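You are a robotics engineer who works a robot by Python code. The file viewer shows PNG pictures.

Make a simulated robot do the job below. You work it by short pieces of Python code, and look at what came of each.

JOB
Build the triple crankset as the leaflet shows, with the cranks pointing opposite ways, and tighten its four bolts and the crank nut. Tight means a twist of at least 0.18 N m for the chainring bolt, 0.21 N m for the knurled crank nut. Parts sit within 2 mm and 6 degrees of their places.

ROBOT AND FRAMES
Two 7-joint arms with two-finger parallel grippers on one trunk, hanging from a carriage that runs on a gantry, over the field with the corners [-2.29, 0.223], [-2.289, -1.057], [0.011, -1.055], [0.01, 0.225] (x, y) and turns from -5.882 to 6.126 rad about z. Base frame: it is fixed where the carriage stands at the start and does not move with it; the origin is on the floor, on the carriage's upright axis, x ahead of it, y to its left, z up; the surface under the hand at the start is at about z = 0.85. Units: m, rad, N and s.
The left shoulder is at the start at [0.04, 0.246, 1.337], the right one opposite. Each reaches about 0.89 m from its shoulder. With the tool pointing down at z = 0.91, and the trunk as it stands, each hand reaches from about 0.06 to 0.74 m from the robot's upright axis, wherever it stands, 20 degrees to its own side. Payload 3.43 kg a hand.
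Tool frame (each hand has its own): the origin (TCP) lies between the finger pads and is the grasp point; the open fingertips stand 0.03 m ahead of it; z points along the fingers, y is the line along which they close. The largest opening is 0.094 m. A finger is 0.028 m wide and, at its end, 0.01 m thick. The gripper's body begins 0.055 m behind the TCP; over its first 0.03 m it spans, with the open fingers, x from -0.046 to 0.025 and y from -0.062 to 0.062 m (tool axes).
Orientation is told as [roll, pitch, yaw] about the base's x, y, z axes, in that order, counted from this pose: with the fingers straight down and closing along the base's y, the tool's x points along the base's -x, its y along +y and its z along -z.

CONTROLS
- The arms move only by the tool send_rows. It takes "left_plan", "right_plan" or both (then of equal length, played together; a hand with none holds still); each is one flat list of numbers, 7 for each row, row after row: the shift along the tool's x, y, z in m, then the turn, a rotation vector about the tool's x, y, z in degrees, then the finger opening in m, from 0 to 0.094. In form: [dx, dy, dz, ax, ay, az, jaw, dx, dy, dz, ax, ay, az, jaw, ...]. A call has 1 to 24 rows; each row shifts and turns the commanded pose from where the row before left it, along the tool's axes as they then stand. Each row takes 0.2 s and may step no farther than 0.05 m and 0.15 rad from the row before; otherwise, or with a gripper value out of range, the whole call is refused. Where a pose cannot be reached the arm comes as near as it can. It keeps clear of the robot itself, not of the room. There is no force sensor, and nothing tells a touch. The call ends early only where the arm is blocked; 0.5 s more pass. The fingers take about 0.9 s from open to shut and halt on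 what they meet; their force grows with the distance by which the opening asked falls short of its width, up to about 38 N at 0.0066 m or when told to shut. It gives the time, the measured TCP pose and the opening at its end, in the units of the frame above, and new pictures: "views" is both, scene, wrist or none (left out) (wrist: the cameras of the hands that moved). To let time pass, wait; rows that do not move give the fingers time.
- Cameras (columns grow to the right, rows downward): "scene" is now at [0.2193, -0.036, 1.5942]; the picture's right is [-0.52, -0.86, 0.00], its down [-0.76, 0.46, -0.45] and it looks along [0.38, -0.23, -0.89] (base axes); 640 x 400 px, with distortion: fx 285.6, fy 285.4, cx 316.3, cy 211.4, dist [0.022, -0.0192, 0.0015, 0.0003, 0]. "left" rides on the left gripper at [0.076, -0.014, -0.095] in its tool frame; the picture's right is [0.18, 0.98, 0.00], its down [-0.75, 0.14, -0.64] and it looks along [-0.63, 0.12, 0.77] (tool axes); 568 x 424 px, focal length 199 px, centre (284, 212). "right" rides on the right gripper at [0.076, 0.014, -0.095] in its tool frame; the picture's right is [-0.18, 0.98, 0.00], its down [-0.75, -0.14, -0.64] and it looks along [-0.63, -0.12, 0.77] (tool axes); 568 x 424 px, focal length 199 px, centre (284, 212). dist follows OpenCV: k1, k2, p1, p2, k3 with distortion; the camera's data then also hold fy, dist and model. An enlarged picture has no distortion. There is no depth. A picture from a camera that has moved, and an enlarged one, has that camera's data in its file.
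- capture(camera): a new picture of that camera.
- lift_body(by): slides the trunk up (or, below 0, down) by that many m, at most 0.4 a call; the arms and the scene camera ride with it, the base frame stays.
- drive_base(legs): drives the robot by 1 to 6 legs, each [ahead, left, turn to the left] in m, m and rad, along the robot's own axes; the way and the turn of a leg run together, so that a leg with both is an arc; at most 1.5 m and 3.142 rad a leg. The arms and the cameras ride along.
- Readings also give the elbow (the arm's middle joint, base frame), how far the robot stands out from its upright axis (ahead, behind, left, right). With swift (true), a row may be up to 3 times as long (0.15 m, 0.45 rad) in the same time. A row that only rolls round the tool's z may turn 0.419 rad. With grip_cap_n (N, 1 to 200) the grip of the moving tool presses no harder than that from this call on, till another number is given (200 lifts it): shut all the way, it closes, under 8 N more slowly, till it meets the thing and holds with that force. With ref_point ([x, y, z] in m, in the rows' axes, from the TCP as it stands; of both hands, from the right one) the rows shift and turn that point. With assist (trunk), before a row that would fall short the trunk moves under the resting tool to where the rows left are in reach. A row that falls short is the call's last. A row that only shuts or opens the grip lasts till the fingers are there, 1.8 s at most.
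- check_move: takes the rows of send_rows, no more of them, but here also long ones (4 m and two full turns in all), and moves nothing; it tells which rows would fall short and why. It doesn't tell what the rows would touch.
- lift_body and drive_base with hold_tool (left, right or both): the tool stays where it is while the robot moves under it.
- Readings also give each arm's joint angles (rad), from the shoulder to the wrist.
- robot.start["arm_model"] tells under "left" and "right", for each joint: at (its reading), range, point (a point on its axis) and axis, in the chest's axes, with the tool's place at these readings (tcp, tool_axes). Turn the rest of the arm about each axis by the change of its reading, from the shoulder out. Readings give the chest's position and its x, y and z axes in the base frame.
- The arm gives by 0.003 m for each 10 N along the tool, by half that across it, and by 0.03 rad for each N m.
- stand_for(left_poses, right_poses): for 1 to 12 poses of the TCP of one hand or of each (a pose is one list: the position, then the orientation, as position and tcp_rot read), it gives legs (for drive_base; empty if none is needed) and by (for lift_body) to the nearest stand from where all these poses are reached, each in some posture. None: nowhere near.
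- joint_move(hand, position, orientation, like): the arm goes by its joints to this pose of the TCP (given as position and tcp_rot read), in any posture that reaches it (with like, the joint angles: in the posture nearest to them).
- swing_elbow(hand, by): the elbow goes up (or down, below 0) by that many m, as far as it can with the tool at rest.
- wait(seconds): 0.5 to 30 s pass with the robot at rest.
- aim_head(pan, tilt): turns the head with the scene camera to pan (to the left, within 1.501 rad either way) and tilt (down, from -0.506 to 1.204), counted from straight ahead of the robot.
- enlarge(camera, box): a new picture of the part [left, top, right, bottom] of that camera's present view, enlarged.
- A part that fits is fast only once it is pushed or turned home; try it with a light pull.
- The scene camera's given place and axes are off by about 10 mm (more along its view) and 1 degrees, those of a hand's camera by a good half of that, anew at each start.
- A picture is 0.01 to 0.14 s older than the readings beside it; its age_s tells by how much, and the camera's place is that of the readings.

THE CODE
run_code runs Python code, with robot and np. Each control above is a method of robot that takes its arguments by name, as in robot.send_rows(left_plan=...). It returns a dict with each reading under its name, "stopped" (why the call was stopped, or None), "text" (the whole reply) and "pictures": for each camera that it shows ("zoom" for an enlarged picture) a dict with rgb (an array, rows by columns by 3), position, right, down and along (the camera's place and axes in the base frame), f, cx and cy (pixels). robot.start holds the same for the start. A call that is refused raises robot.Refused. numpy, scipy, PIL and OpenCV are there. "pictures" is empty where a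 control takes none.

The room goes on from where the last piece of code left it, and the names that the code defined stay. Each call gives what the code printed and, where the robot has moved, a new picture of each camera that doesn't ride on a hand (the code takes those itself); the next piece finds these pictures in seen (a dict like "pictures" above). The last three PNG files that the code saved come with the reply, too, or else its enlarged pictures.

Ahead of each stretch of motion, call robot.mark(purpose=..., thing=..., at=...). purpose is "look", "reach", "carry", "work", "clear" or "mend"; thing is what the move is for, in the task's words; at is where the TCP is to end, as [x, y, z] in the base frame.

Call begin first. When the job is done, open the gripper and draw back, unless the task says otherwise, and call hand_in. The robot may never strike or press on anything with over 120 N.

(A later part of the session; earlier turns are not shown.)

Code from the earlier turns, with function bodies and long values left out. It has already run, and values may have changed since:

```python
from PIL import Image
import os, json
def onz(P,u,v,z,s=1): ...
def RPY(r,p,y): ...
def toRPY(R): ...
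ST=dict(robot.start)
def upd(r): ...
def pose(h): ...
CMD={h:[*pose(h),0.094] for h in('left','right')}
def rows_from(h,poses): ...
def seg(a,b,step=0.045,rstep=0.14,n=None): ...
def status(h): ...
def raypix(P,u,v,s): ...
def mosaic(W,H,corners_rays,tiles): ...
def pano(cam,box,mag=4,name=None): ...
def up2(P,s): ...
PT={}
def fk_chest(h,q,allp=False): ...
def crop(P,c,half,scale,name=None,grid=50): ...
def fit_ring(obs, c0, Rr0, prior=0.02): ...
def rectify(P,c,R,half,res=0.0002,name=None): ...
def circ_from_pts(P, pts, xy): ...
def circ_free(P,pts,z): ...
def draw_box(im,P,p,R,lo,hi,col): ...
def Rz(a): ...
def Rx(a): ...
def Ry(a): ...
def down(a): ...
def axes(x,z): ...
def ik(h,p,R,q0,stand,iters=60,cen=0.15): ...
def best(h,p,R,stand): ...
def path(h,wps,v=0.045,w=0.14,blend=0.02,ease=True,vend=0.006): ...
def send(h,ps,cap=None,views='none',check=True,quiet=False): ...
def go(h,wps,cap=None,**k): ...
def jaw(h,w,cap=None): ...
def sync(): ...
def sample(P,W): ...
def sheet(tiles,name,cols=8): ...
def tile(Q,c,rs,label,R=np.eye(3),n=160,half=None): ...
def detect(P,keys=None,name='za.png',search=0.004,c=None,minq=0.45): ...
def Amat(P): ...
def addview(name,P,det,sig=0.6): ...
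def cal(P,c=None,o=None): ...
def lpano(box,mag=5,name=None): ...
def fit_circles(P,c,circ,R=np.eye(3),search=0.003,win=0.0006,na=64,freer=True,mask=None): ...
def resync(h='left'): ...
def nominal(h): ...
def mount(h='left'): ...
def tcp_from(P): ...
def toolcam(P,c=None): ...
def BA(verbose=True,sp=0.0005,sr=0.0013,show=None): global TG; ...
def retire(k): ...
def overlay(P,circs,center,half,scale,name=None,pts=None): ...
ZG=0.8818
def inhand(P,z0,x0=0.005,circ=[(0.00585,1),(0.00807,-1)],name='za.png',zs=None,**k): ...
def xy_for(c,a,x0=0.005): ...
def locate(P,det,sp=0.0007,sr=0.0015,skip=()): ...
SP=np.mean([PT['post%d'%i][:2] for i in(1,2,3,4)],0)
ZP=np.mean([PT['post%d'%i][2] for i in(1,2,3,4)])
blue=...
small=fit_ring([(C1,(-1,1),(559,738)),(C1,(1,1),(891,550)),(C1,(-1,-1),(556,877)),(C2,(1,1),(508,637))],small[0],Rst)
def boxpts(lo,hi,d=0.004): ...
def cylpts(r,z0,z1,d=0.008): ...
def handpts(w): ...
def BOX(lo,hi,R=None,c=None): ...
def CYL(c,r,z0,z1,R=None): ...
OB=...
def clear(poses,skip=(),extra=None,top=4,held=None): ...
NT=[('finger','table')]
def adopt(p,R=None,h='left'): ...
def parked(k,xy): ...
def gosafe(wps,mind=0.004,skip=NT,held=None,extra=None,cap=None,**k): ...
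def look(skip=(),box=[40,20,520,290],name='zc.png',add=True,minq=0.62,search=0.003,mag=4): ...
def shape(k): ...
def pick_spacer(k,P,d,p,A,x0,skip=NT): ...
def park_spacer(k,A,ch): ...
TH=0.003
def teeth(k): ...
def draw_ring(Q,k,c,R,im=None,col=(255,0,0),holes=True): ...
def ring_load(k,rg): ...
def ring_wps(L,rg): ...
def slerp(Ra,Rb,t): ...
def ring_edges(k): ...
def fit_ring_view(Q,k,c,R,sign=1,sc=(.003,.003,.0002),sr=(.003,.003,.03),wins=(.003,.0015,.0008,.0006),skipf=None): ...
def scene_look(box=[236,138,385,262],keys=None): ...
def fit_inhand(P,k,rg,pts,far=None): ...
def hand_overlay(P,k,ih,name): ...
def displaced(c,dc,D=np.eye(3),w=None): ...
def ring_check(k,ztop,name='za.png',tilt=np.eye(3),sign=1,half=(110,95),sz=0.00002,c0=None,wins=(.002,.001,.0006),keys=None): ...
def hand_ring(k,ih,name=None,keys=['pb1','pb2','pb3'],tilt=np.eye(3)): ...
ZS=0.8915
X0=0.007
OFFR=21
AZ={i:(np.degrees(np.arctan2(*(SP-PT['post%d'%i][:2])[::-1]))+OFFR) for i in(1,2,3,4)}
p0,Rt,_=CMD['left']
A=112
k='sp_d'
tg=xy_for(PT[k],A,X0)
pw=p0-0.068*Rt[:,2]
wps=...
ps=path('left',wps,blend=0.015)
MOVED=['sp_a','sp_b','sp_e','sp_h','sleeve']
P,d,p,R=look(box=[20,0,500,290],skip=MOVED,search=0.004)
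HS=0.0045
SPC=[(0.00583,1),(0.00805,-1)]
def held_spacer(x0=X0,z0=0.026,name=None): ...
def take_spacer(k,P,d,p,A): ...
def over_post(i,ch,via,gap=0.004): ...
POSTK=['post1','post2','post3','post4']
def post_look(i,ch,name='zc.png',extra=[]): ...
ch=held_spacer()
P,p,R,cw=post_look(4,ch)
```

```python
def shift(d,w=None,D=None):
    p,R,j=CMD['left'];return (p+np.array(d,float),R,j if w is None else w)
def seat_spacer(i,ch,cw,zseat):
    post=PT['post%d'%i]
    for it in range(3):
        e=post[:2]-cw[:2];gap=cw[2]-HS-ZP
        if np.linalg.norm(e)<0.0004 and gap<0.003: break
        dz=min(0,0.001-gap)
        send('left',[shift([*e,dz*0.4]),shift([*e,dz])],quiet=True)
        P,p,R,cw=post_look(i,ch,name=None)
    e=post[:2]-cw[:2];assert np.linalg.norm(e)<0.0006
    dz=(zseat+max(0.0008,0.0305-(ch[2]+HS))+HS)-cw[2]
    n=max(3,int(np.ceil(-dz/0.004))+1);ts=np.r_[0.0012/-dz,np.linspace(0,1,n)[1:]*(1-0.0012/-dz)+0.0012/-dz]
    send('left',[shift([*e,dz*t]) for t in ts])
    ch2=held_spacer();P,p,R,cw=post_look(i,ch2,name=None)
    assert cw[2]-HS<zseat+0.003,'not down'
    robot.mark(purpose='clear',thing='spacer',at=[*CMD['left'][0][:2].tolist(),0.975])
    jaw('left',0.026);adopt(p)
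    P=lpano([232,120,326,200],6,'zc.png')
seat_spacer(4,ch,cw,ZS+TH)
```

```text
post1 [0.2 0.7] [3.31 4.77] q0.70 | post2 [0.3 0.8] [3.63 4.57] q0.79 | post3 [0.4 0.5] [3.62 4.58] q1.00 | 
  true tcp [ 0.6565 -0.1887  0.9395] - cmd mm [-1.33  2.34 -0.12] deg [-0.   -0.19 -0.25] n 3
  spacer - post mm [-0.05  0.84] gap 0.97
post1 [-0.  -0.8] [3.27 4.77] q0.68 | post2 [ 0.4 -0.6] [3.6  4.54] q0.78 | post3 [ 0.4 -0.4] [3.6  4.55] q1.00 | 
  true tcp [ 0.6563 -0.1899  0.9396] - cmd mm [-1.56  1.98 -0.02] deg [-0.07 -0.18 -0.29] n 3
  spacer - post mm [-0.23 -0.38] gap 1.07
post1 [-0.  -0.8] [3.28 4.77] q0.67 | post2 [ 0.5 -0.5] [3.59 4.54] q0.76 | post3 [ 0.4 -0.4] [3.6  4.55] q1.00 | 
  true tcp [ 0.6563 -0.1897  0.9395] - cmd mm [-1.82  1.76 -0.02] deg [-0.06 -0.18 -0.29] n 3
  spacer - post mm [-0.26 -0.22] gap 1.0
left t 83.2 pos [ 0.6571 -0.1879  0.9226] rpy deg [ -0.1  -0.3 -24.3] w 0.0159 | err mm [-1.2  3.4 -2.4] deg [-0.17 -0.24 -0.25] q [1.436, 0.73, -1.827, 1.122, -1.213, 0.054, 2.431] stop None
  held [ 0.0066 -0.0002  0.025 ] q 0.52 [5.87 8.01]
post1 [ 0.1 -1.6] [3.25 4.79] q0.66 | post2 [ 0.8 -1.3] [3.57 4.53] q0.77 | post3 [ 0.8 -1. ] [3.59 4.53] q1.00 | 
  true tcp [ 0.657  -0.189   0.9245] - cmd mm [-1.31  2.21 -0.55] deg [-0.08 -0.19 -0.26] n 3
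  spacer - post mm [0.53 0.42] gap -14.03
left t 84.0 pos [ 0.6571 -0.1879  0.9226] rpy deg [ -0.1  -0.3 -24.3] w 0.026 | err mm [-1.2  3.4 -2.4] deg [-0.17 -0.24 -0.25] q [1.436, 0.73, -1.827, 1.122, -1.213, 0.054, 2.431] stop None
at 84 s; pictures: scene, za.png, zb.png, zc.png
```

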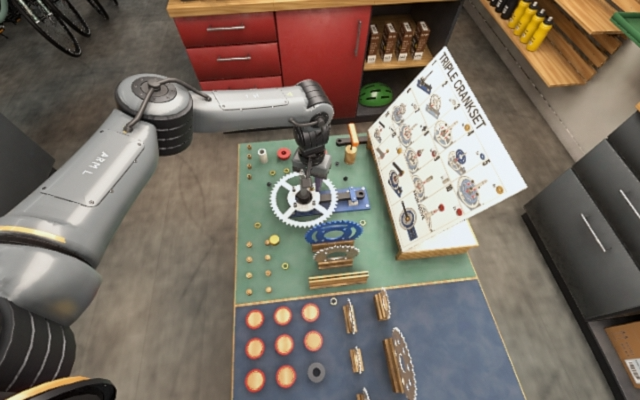

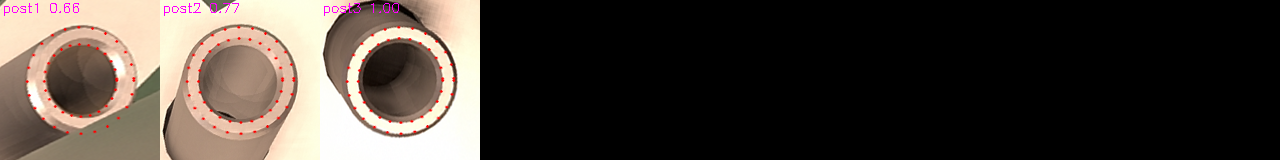

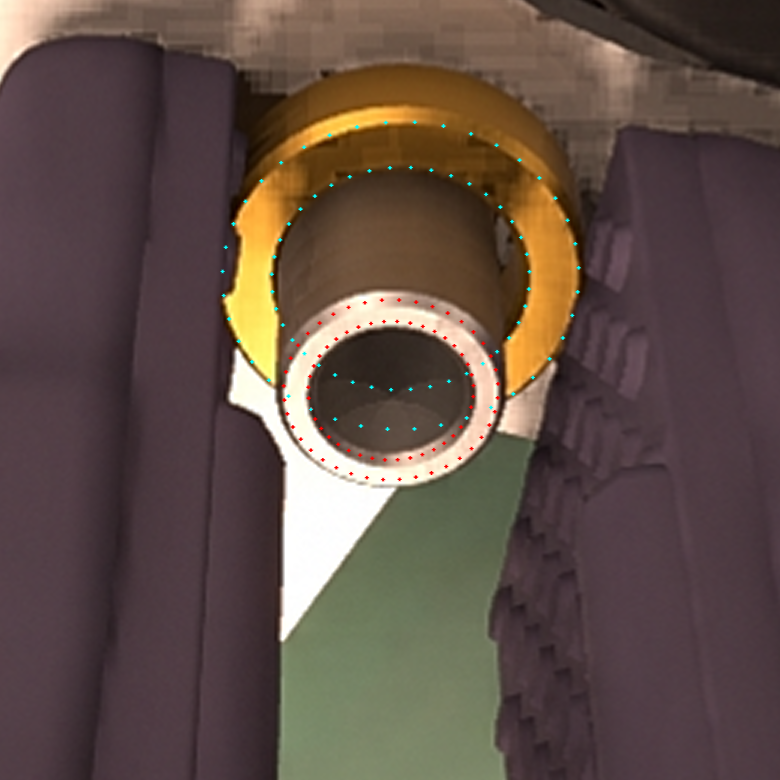

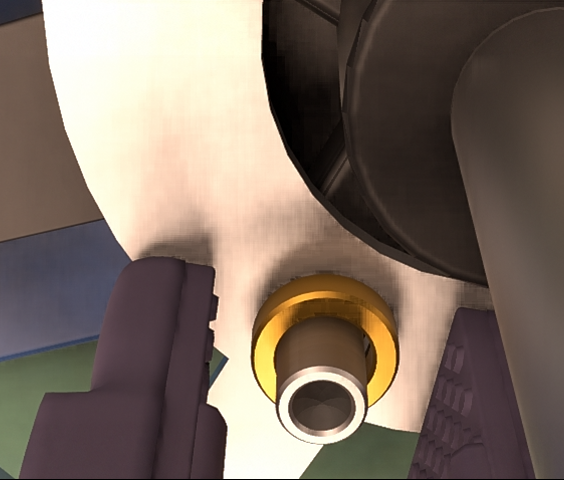

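```python
def seat_spacer(i,ch,cw,zseat):
    post=PT['post%d'%i]
    for it in range(4):
        e=post[:2]-cw[:2];gap=cw[2]-HS-ZP
        if np.linalg.norm(e)<0.00055 and gap<0.0045: break
        dz=min(0,0.001-gap)
        send('left',[shift([*e,dz*0.4]),shift([*e,dz])],quiet=True)
        P,p,R,cw=post_look(i,ch,name=None)
    e=post[:2]-cw[:2];assert np.linalg.norm(e)<0.0006;e=e*0.5;gap=cw[2]-HS-ZP
    dz=(zseat+max(0.001,0.0308-(ch[2]+HS))+HS)-cw[2];z1=gap+0.0003
    zs=np.r_[z1,np.linspace(z1,-dz,max(2,int(np.ceil((-dz-z1)/0.004)))+1)[1:]]
    send('left',[shift([*e,-z]) for z in zs])
    ch2=held_spacer();P,p,R,cw=post_look(i,ch,name=None)
    assert cw[2]-HS<zseat+0.003 and abs(ch2[2]-ch[2])<0.0015,'not down'
    robot.mark(purpose='clear',thing='spacer',at=[*CMD['left'][0][:2].tolist(),0.975])
    jaw('left',0.026);adopt(p)
    P=lpano([232,120,326,200],6,'zc.png')
def to_spacer(k,A,via,w=0.027,box=[40,0,520,290]):
    tg=xy_for(PT[k],A,X0);p0,R0,_=CMD['left']
    robot.mark(purpose='reach',thing='spacer',at=[*tg.tolist(),ZG])
    gosafe([(np.r_[p0[:2],0.976],R0,w)]+via+[([*tg,0.94],down(A),w),([*tg,0.9],down(A),w)],blend=0.015,skip=NT+[('finger','bigseat'),('finger','blueseat'),('finger','arm45'),('finger','arm135')])
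    P,d,p,R=look(box=box,skip=MOVED,search=0.004,add=False)
    s=onz(cal(P),*d[k],PT[k][2]);PT[k]=s;print('  ',k,s);clear([(np.r_[xy_for(s,A,X0),ZG],down(A),w)],NT+[k])
    return P,d,p
A=108;k='sp_e'
P,d,p=to_spacer(k,A,[([0.70,-0.175,0.978],down(140),.027),([0.755,-0.123,0.965],down(113),.027)])
ch=take_spacer(k,P,d,p,A)
over_post(3,ch,[([0.715,-0.18,0.978],down(92),0),([0.64,-0.215,0.98],down(72),0)])
ch=held_spacer();P,p,R,cw=post_look(3,ch)
```

```text
clearance mm: finger/post4 7.4@0, body/spindle 7.8@0, finger/hub 10.2@0, body/thread 12.3@0
left t 86.7 pos [ 0.7595 -0.1195  0.9008] rpy deg [ -0.1  -0.3 -72.1] w 0.0269 | err mm [2.3 1.2 0.8] deg [-0.29 -0.03 -0.14] q [1.415, 0.648, -2.112, 0.665, -1.044, 0.4, 1.342] stop None
post1 [1.1 1. ] [3.57 4.54] q0.84 | post4 [1.5 2.2] [3.01 5.  ] q0.82 | cupB [-0.7  1. ] [8.57] q1.00 | sleeve [-2.7  0. ] [ 8.61 12.79] q0.99 | sp_h [-2.2 -0.4] [5.8  7.96] q0.81 | sp_e [1.  0.8] [5.78 7.97] q0.89 | 
  true tcp [ 0.758  -0.1203  0.9005] - cmd mm [0.86 0.31 0.5 ] deg [-0.33  0.04 -0.19] n 3
   sp_e [ 0.7561 -0.114   0.8561]
  clearance mm: finger/cupB 9.0@0, finger/bigseat 11.6@0, finger/sp_h 28.6@0, finger/bolt2 31.9@0
  clearance mm: finger/cupB 9.0@5, finger/bigseat 11.5@0, finger/sp_h 28.5@2, finger/bolt2 31.9@5
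left t 87.6 pos [ 0.7595 -0.1212  0.882 ] rpy deg [ -0.1  -0.3 -72.1] w 0.0269 | err mm [ 1.2 -0.6  0.4] deg [-0.29 -0.03 -0.14] q [1.367, 0.604, -2.124, 0.585, -1.012, 0.435, 1.337] stop None
left t 89.2 pos [ 0.7596 -0.1212  0.8819] rpy deg [ -0.1  -0.3 -72.1] w 0.0159 | err mm [ 1.3 -0.6  0.3] deg [-0.29 -0.03 -0.14] q [1.367, 0.604, -2.124, 0.585, -1.012, 0.435, 1.337] stop None
  held [ 0.0074 -0.0002  0.0263] q 0.78 [5.86 8.01]
  clearance mm: body/spindle 8.4@20, finger/hub 11.2@21, body/thread 12.9@20, finger/bigseat 16.1@4
left t 91.7 pos [ 0.5928 -0.1936  0.9442] rpy deg [   0.3   -0.1 -113.9] w 0.0159 | err mm [-1.2  0.2  0.4] deg [-0.17 -0.24  0.03] q [1.646, 0.742, -2.108, 1.461, -1.089, 0.103, 1.182] stop None
  held [ 0.0074 -0.0002  0.0264] q 0.84 [5.87 8.01]
post1 [ 2.2 -0.6] [3.59 4.54] q1.00 | post2 [ 2.3 -0.6] [3.6  4.56] q0.92 | post4 [ 2.2 -0.4] [3.55 4.54] q0.60 | 
  true tcp [ 0.5928 -0.1948  0.9433] - cmd mm [-1.24 -1.   -0.52] deg [-0.16 -0.14  0.09] n 3
  spacer - post mm [-1.16 -1.1 ] gap 3.38
at 92 s; pictures: scene, zc.png, za.png, zb.png
```

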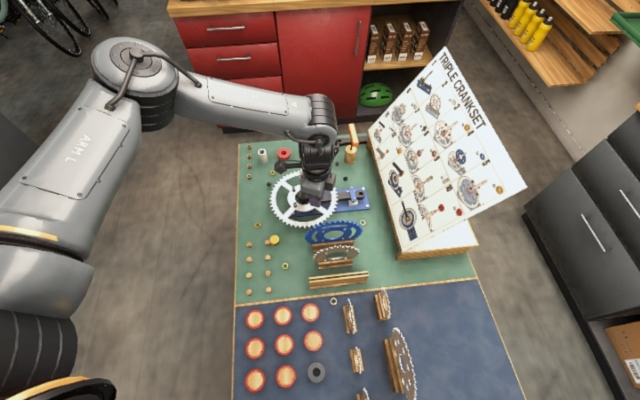

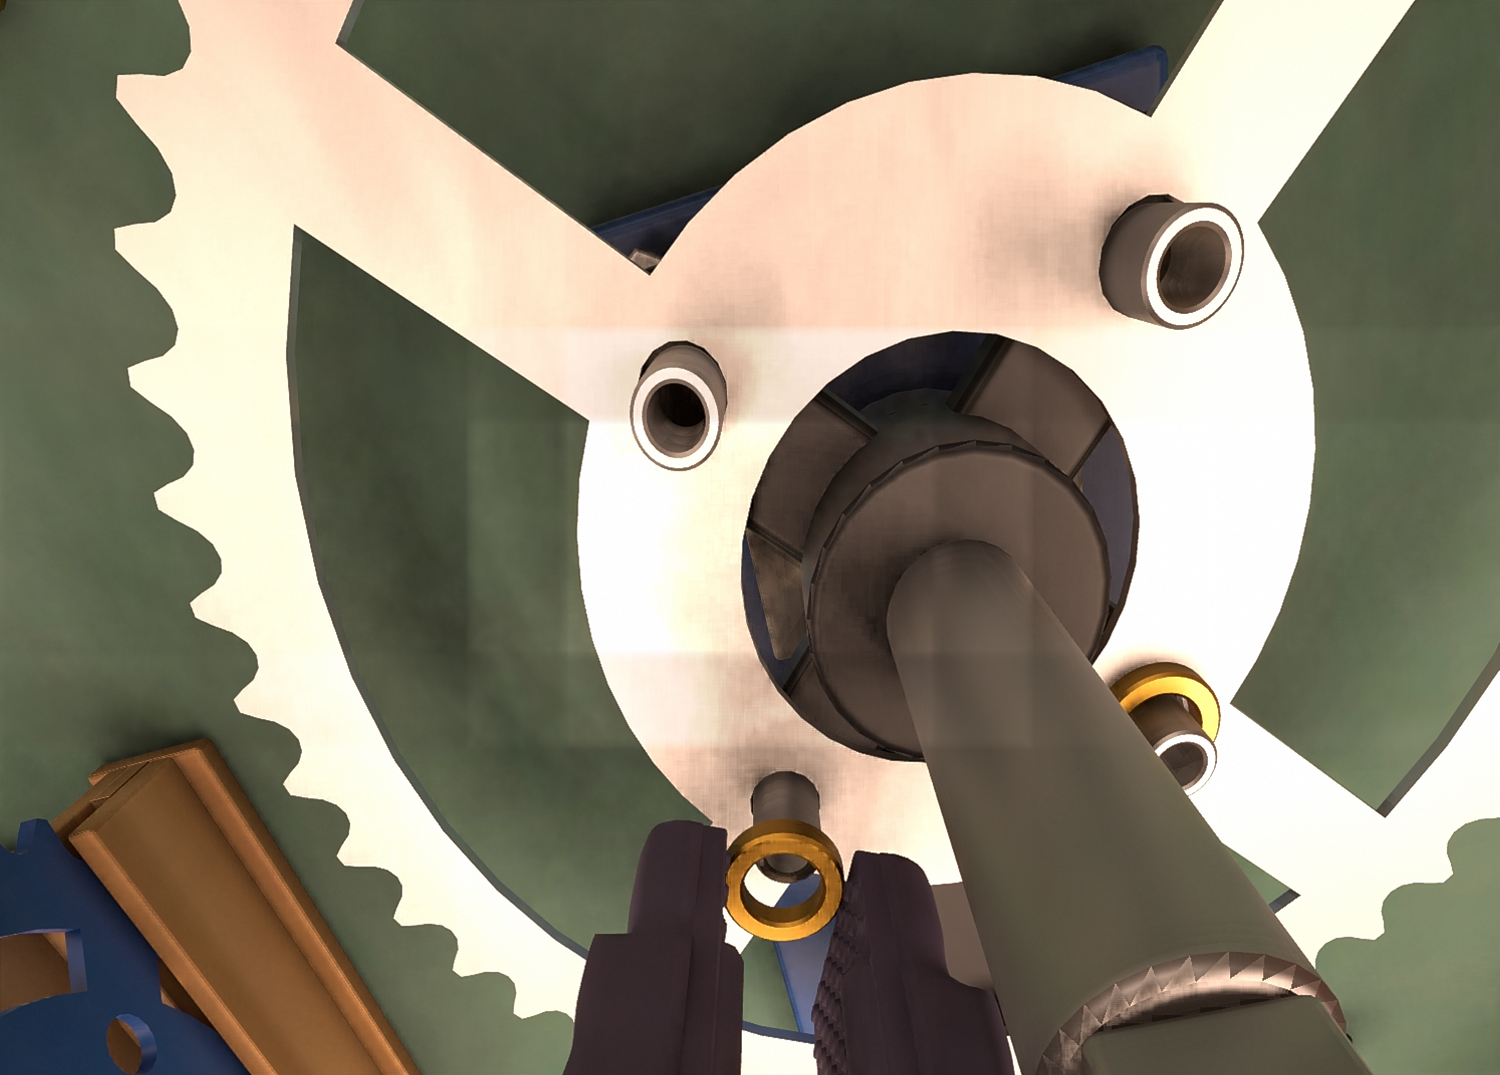

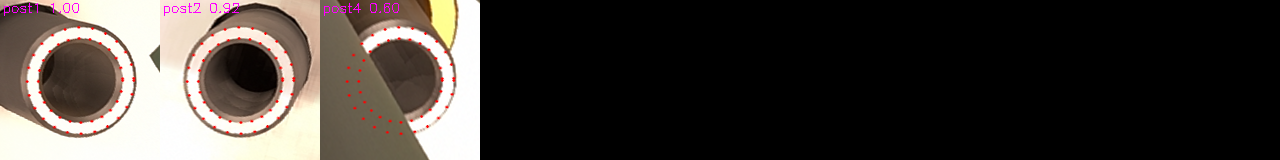

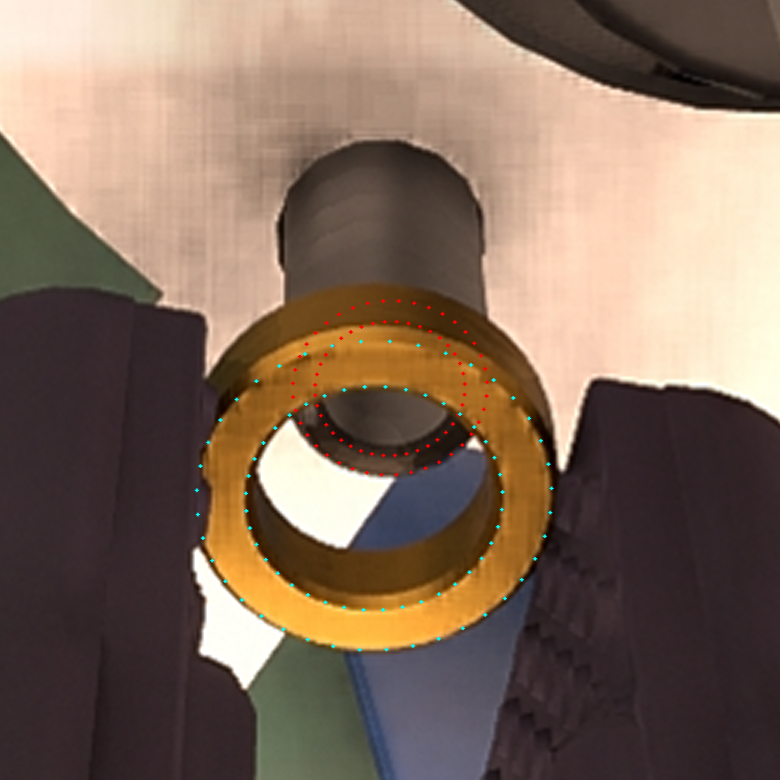

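```python
seat_spacer(3,ch,cw,ZS+TH);os.replace('zc.png','zd.png')
A=20;k='sp_c'
P,d,p=to_spacer(k,A,[([0.575,-0.165,0.98],down(55),.027),([0.562,-0.035,0.962],down(25),.027)])
ch=take_spacer(k,P,d,p,A)
over_post(2,ch,[([0.574,-0.075,0.968],down(-5),0)])
ch=held_spacer();P,p,R,cw=post_look(2,ch);os.remove('za.png')
```

```text
post1 [1.2 0. ] [3.59 4.55] q1.00 | post2 [1.3 0.1] [3.6  4.55] q1.00 | post4 [1.2 0.3] [3.55 4.55] q0.71 | 
  true tcp [ 0.5937 -0.1932  0.9409] - cmd mm [-1.48 -0.43 -0.53] deg [-0.17 -0.28  0.09] n 3
  spacer - post mm [-0.17  0.56] gap 0.99
post1 [ 1.3 -0.3] [3.59 4.55] q0.98 | post2 [ 1.3 -0.1] [3.61 4.55] q1.00 | post4 [ 1.2 -0.1] [3.55 4.54] q0.68 | 
  true tcp [ 0.5939 -0.1942  0.9411] - cmd mm [-1.45 -0.89 -0.41] deg [-0.16 -0.2   0.08] n 3
  spacer - post mm [-0.01 -0.45] gap 1.11
left t 94.4 pos [ 0.5969 -0.1937  0.9266] rpy deg [   0.2   -0.1 -113.9] w 0.0159 | err mm [ 1.5 -0.6 -0.2] deg [-0.15 -0.19  0.03] q [1.623, 0.726, -2.136, 1.433, -1.045, 0.105, 1.176] stop None
  held [ 0.0074 -0.0002  0.0264] q 0.62 [5.87 8.  ]
post1 [ 0.4 -0.4] [3.6  4.56] q0.97 | post2 [ 0.4 -0.5] [3.62 4.56] q0.95 | post4 [ 0.5 -0.3] [3.57 4.54] q0.76 | 
  true tcp [ 0.5944 -0.1938  0.9266] - cmd mm [-1.01 -0.71 -0.21] deg [-0.13 -0.21  0.14] n 3
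  spacer - post mm [ 0.43 -0.03] gap -13.31
left t 94.9 pos [ 0.597  -0.1937  0.9266] rpy deg [   0.2   -0.1 -113.9] w 0.0258 | err mm [ 1.6 -0.6 -0.2] deg [-0.15 -0.19  0.03] q [1.621, 0.726, -2.136, 1.433, -1.045, 0.105, 1.176] stop None
  clearance mm: finger/spindle 7.1@6, finger/post3 7.7@0, body/spindle 8.2@0, finger/hub 10.7@0
left t 97.6 pos [ 0.562  -0.0192  0.9011] rpy deg [   0.1    0.2 -160.1] w 0.0267 | err mm [0.7 1.9 1.1] deg [-0.05 -0.2  -0.14] q [1.588, 1.222, -2.155, 1.869, -1.019, -0.157, 0.246] stop None
sp_c [-0.1  0.8] [5.83 8.04] q0.70 | pb1 [0.2 0.9] [4.82] q0.66 | pb2 [0.4 0.9] [4.77] q0.70 | 
  true tcp [ 0.5603 -0.0202  0.9009] - cmd mm [-1.    0.85  0.87] deg [-0.03 -0.32 -0.27] n 3
   sp_c [ 0.5678 -0.0187  0.8559]
  clearance mm: finger/bigseat 23.4@0, finger/pA1 24.2@0, finger/nut 31.5@0, finger/pB1 36.5@0
  clearance mm: finger/bigseat 23.4@5, finger/pA1 23.8@1, finger/nut 31.1@0, finger/pB1 36.1@1
left t 98.6 pos [ 0.5629 -0.0214  0.8805] rpy deg [   0.1    0.2 -160.1] w 0.0267 | err mm [ 1.7 -0.3 -1.1] deg [-0.05 -0.2  -0.08] q [1.539, 1.189, -2.161, 1.824, -0.969, -0.161, 0.234] stop None
left t 100.1 pos [ 0.563  -0.0213  0.8804] rpy deg [   0.1    0.2 -160.1] w 0.016 | err mm [ 1.8 -0.2 -1.2] deg [-0.05 -0.2  -0.08] q [1.538, 1.189, -2.161, 1.824, -0.969, -0.161, 0.234] stop None
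  held [ 0.0069 -0.0003  0.025 ] q 0.71 [5.85 8.03]
  clearance mm: body/spindle 7.8@18, finger/hub 10.4@21, body/thread 12.3@17, finger/spindle 17.8@17
left t 102.6 pos [ 0.5924 -0.1308  0.9416] rpy deg [ -0.1  -0.1 156.1] w 0.016 | err mm [ 1.9 -0.  -0.9] deg [0.13 0.01 0.08] q [1.627, 0.929, -2.077, 1.616, -1.11, 0.012, -0.436] stop None
  held [ 0.0073 -0.0004  0.0253] q 0.40 [5.66 8.21]
post1 [ 0.9 -0.7] [3.57 4.51] q0.77 | post3 [ 1.3 -0.2] [3.55 4.49] q0.85 | post4 [ 0.9 -0.1] [3.56 4.52] q1.00 | 
  true tcp [ 0.5913 -0.1311  0.9417] - cmd mm [ 0.83 -0.37 -0.86] deg [ 0.04 -0.09  0.14] n 3
  spacer - post mm [ 1.28 -0.45] gap 2.82
at 103 s; pictures: scene, zd.png, zc.png, zb.png
```

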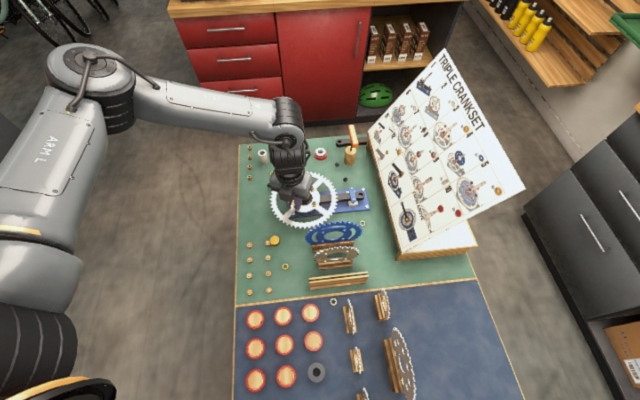

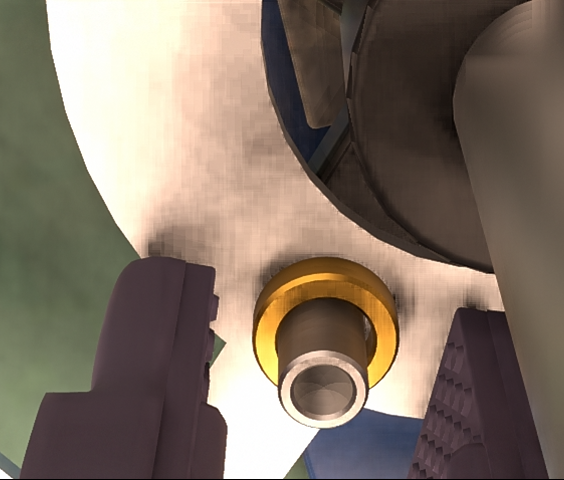

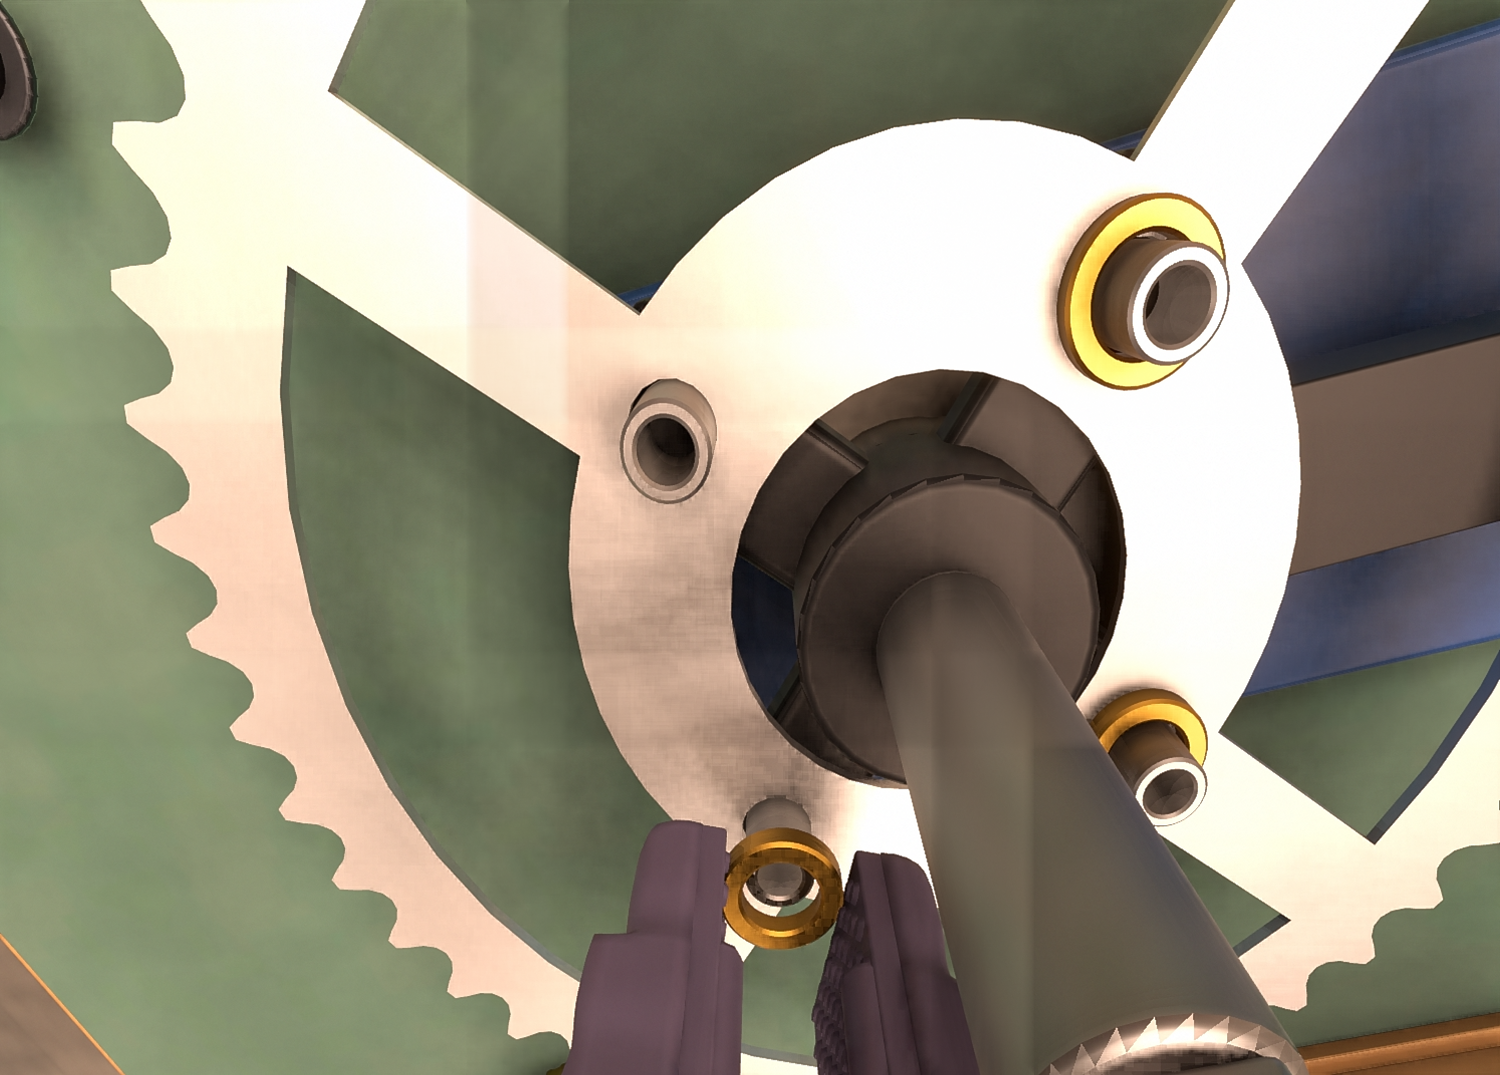

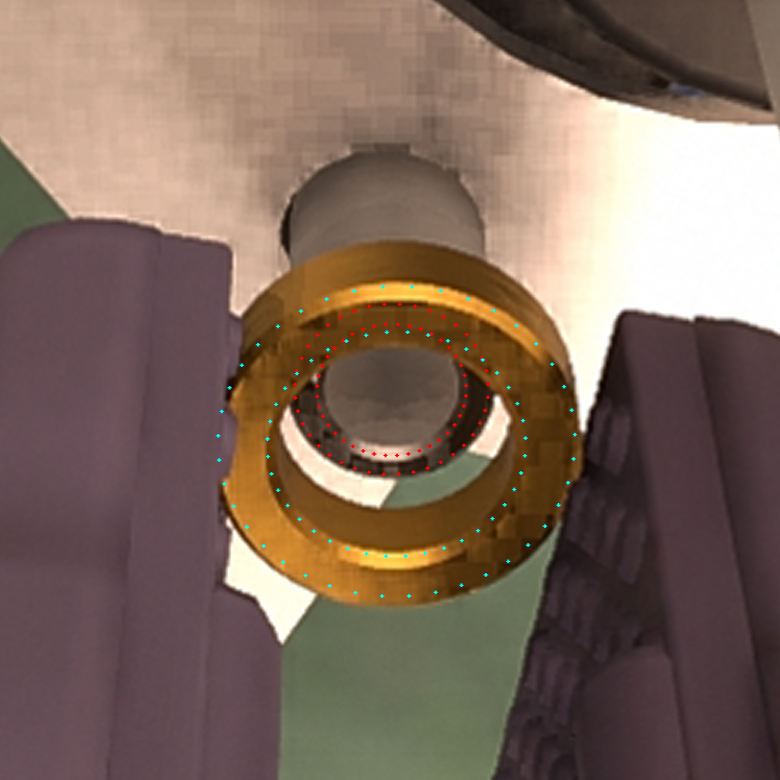

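```python
ch=np.array([0.0069,-0.0003,0.025]);cw=p+R@ch
seat_spacer(2,ch,cw,ZS+TH);os.replace('zc.png','zd.png')
A=-72;k='sp_h';PT[k][:2]+=[-0.0015,-0.001]
P,d,p=to_spacer(k,A,[([0.62,-0.105,0.98],down(-35),.027),([0.745,-0.064,0.962],down(-68),.027)])
ch=take_spacer(k,P,d,p,A)
over_post(1,ch,[([0.70,-0.1,0.968],down(-98),0)])
ch2=held_spacer();P,p,R,cw=post_look(1,ch);os.remove('za.png')
```

```text
post1 [ 1.5 -1.5] [3.58 4.52] q0.80 | post3 [ 1.8 -1.1] [3.54 4.51] q0.71 | post4 [ 1.5 -1.1] [3.58 4.53] q1.00 | 
  true tcp [ 0.5903 -0.131   0.9396] - cmd mm [ 0.71 -0.56 -0.73] deg [-0.05 -0.22  0.18] n 3
  spacer - post mm [-0.07 -0.22] gap 1.15
left t 104.6 pos [ 0.5915 -0.1298  0.9257] rpy deg [  0.    0.1 156.3] w 0.0159 | err mm [ 1.9  0.5 -0.3] deg [-0.05 -0.1   0.31] q [1.609, 0.913, -2.11, 1.602, -1.061, 0.005, -0.433] stop None
  held [0.0089 0.0002 0.0254] q 0.29 [5.83 8.08]
post1 [ 2.1 -0.2] [3.58 4.52] q0.77 | post3 [2.3 0.2] [3.54 4.52] q0.62 | post4 [2.  0.2] [3.58 4.53] q0.98 | 
  true tcp [ 0.5901 -0.1305  0.9261] - cmd mm [ 0.47 -0.2   0.09] deg [-0.06 -0.26  0.17] n 3
  spacer - post mm [-0.25  0.24] gap -12.39
left t 105.4 pos [ 0.5914 -0.1297  0.9256] rpy deg [  0.1   0.2 155.6] w 0.0258 | err mm [ 1.8  0.6 -0.4] deg [-0.12 -0.13 -0.38] q [1.611, 0.913, -2.11, 1.602, -1.061, 0.005, -0.442] stop None
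  clearance mm: finger/post2 7.9@0, body/spindle 8.3@0, finger/hub 10.7@0, body/thread 12.3@2
left t 108.0 pos [ 0.7543 -0.064   0.8981] rpy deg [  0.    0.  107.8] w 0.0271 | err mm [ 3.  -1.7 -1.9] deg [ 0.    0.   -0.23] q [1.503, 0.84, -2.189, 0.944, -0.979, 0.333, -1.74] stop None
pb2 [ 3.  -0.3] [4.83] q0.67 | cupB [ 1.3 -0.4] [8.62] q1.00 | t1 [ 0.8 -1.2] [3.3  5.98] q0.95 | t2 [ 1.1 -1.3] [3.31 5.95] q0.88 | t3 [ 1.5 -1.4] [3.33 5.95] q0.93 | sleeve [-0.4 -1.7] [ 8.63 12.81] q0.95 | sp_h [ 1.3 -0.9] [5.45 8.26] q0.72 | 
  true tcp [ 0.7519 -0.0634  0.8988] - cmd mm [ 0.53 -1.04 -1.15] deg [-0.12  0.04 -0.09] n 5
   sp_h [ 0.7529 -0.0691  0.8561]
  clearance mm: finger/bolt1 8.9@0, finger/sleeve 22.1@0, finger/bigseat 28.7@0, finger/cupB 34.0@0
  clearance mm: finger/bolt1 8.8@5, finger/sleeve 21.5@0, finger/bigseat 28.7@5, finger/cupB 34.0@4
left t 108.8 pos [ 0.7528 -0.0621  0.8829] rpy deg [  0.    0.  107.9] w 0.0271 | err mm [2.1 0.4 1.3] deg [ 0.    0.   -0.11] q [1.463, 0.827, -2.185, 0.918, -0.948, 0.335, -1.737] stop None
left t 110.5 pos [ 0.7529 -0.062   0.8829] rpy deg [  0.    0.  107.9] w 0.016 | err mm [2.2 0.5 1.3] deg [ 0.    0.   -0.11] q [1.463, 0.827, -2.185, 0.918, -0.948, 0.335, -1.737] stop None
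  held [ 0.0078 -0.0005  0.0262] q 0.75 [5.5  8.38]
  clearance mm: body/spindle 8.8@18, finger/hub 11.5@21, body/thread 13.3@17, finger/bolt1 16.9@0
left t 113.2 pos [ 0.6563 -0.1242  0.9451] rpy deg [-0.1  0.1 66.2] w 0.016 | err mm [3.1 1.7 1.4] deg [-0.13 -0.01  0.06] q [1.651, 0.888, -2.145, 1.396, -1.072, 0.136, -2.164] stop None
  held [ 0.0076 -0.0003  0.0267] q 0.53 [5.61 8.26]
post3 [ 0.9 -1.3] [3.61 4.55] q1.00 | post4 [ 1.  -1.3] [3.61 4.56] q1.00 | 
  true tcp [ 0.6544 -0.125   0.944 ] - cmd mm [1.2  0.95 0.3 ] deg [-0.15  0.14 -0.09] n 2
  spacer - post mm [1.13 0.88] gap 4.33
at 113 s; pictures: scene, zd.png, zc.png, zb.png
```

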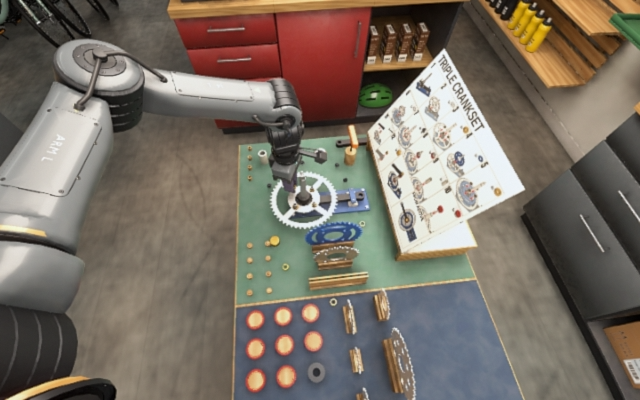

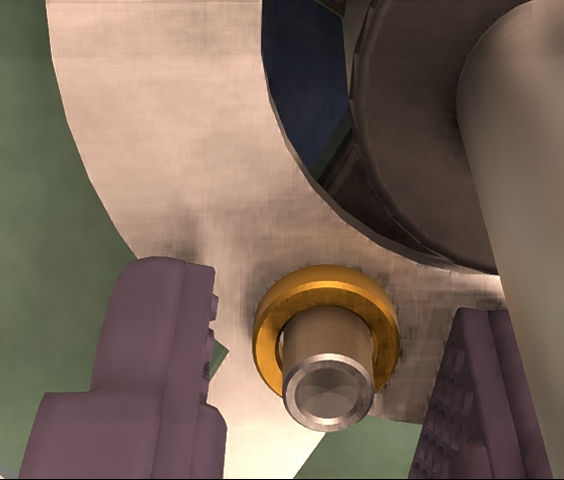

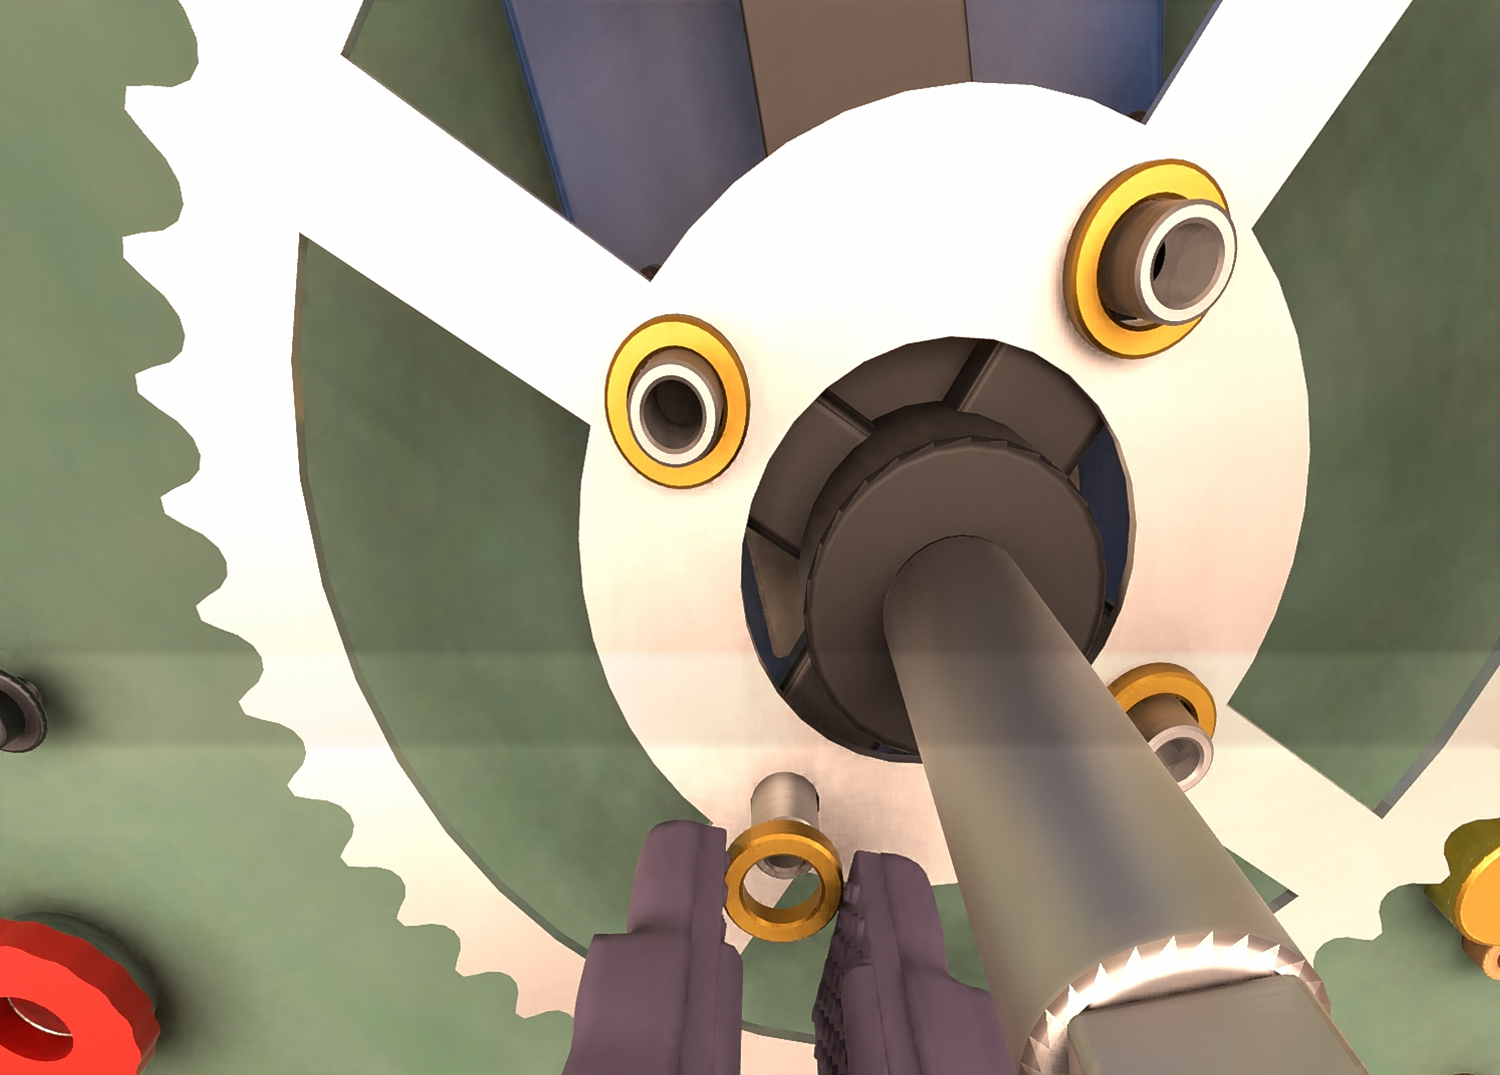

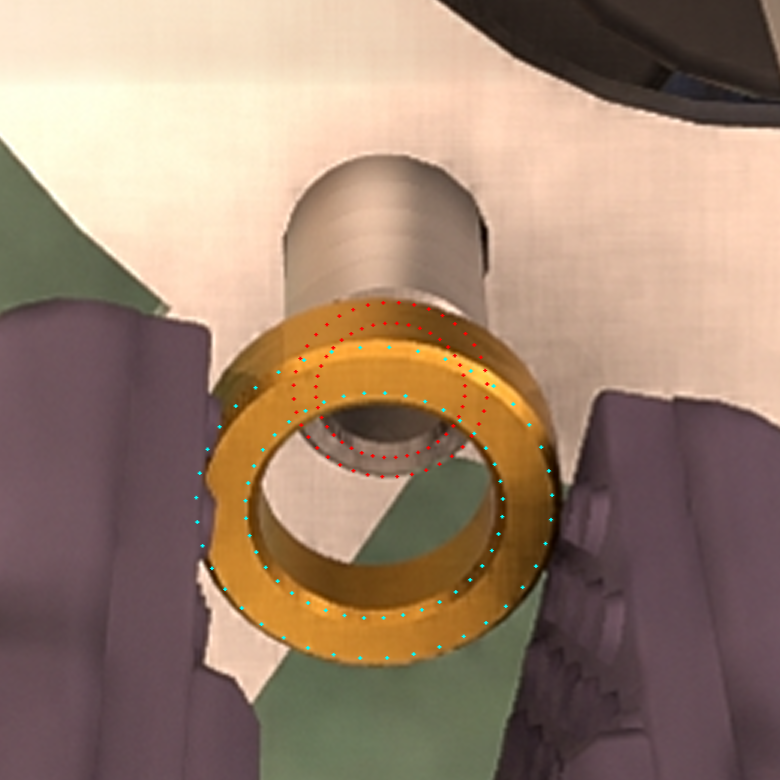

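```python
ch=np.array([0.0077,-0.0003,0.0259]);cw=p+R@ch
seat_spacer(1,ch,cw,ZS+TH);os.replace('zc.png','zd.png')
for i in(1,2,3,4): OB['spacer%d'%i]=CYL(PT['post%d'%i],.0085,ZS+TH,ZS+TH+HS)
A=90;bx=blue[0][0]+0.0015;by=blue[0][1];bz=blue[0][2];rg=0.0885
robot.mark(purpose='reach',thing='blue chainring',at=[float(bx),float(by),float(bz+rg)])
p0,R0_,_=CMD['left']
gosafe([(np.r_[p0[:2],0.976],R0_,.026),([0.645,-0.112,1.03],down(-85),.026),([0.6,-0.13,1.07],down(-40),.026),([0.53,-0.19,1.075],down(30),.024),([bx,by,1.065],down(85),.022),([bx,by,1.045],down(90),.02)],blend=0.015,
       skip=NT+[('finger','bigseat'),('finger','spacer1'),('finger','arm45')])
P,d,p,R=look(box=[100,0,568,290],mag=4,minq=0.7,skip=MOVED,add=False)
Q=crop(cal(P),(620,560),(400,450),1.6);im=draw_ring(Q,'blue',*blue);draw_ring(Q,'small',*small,im);Image.fromarray(im).save('zb.png');os.remove('za.png')
```

```text
post2 [ 1.2 -1.2] [3.29 4.8 ] q0.57 | post3 [ 1.1 -1. ] [3.63 4.56] q1.00 | post4 [ 1.4 -0.9] [3.62 4.57] q1.00 | 
  true tcp [ 0.6531 -0.1251  0.9415] - cmd mm [0.93 1.81 1.46] deg [-0.03  0.1  -0.08] n 3
  spacer - post mm [-0.26  0.92] gap 2.14
post2 [ 1.9 -2.6] [3.25 4.76] q0.57 | post3 [ 1.8 -1.8] [3.59 4.51] q1.00 | post4 [ 1.4 -1.7] [3.59 4.53] q1.00 | 
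  true tcp [ 0.6537 -0.1262  0.9394] - cmd mm [1.23 1.65 0.48] deg [-0.11  0.06 -0.1 ] n 3
  spacer - post mm [ 0.31 -0.19] gap 0.03
left t 116.1 pos [ 0.6535 -0.1281  0.9269] rpy deg [-0.1  0.1 66.2] w 0.016 | err mm [ 1.2 -0.3  1.5] deg [-0.13 -0.01  0.06] q [1.609, 0.871, -2.147, 1.367, -1.037, 0.131, -2.168] stop None
  held [ 0.0073 -0.0002  0.0265] q 0.54 [5.88 8.  ]
post3 [ 1.7 -2.6] [3.57 4.49] q0.96 | post4 [ 1.1 -2.5] [3.57 4.51] q0.98 | 
  true tcp [ 0.6535 -0.1264  0.9262] - cmd mm [1.26 1.34 0.81] deg [-0.19  0.02 -0.09] n 2
  spacer - post mm [ 0.22 -0.45] gap -13.18
left t 116.6 pos [ 0.6535 -0.1281  0.9268] rpy deg [-0.1  0.1 66.2] w 0.0257 | err mm [ 1.2 -0.3  1.4] deg [-0.13 -0.01  0.06] q [1.609, 0.871, -2.147, 1.367, -1.037, 0.131, -2.168] stop None
  clearance mm: finger/post1 8.0@0, body/spindle 8.4@0, finger/hub 10.9@0, finger/blue 11.7@59
left t 123.5 pos [ 0.4803 -0.2254  1.0467] rpy deg [  0.2   0.  -90.2] w 0.0205 | err mm [ 1.4 -0.4  1.7] deg [-0.   -0.17 -0.18] q [1.852, 0.677, -2.04, 1.824, -1.236, 0.136, 1.984] stop None
sp_g [-0.6  0.9] [5.59 8.19] q0.81 | post1 [-0.7  0.9] [3.51 4.56] q0.71 | post2 [-0.8  1. ] [3.5  4.48] q0.84 | post3 [-1.   1.1] [3.3  4.53] q0.76 | spin [-1.1  1. ] [2.98] q1.00 | pb4 [-1.   1.4] [4.91] q0.73 | hole [-0.9  1.4] [6.77] q0.86 | cupA [-1.3  1.3] [ 9.06 16.51] q0.76 | crhole [-1.6  1.6] [6.71] q0.98 | keyh [-1.4  1.6] [18.] q0.89 | sp_b [-2.2  1.4] [5.64 8.15] q0.90 | 
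  true tcp [ 0.4787 -0.2253  1.046 ] - cmd mm [-0.13 -0.31  0.95] deg [-0.11 -0.2  -0.13] n 10
at 124 s; pictures: scene, zd.png, zc.png, zb.png
```

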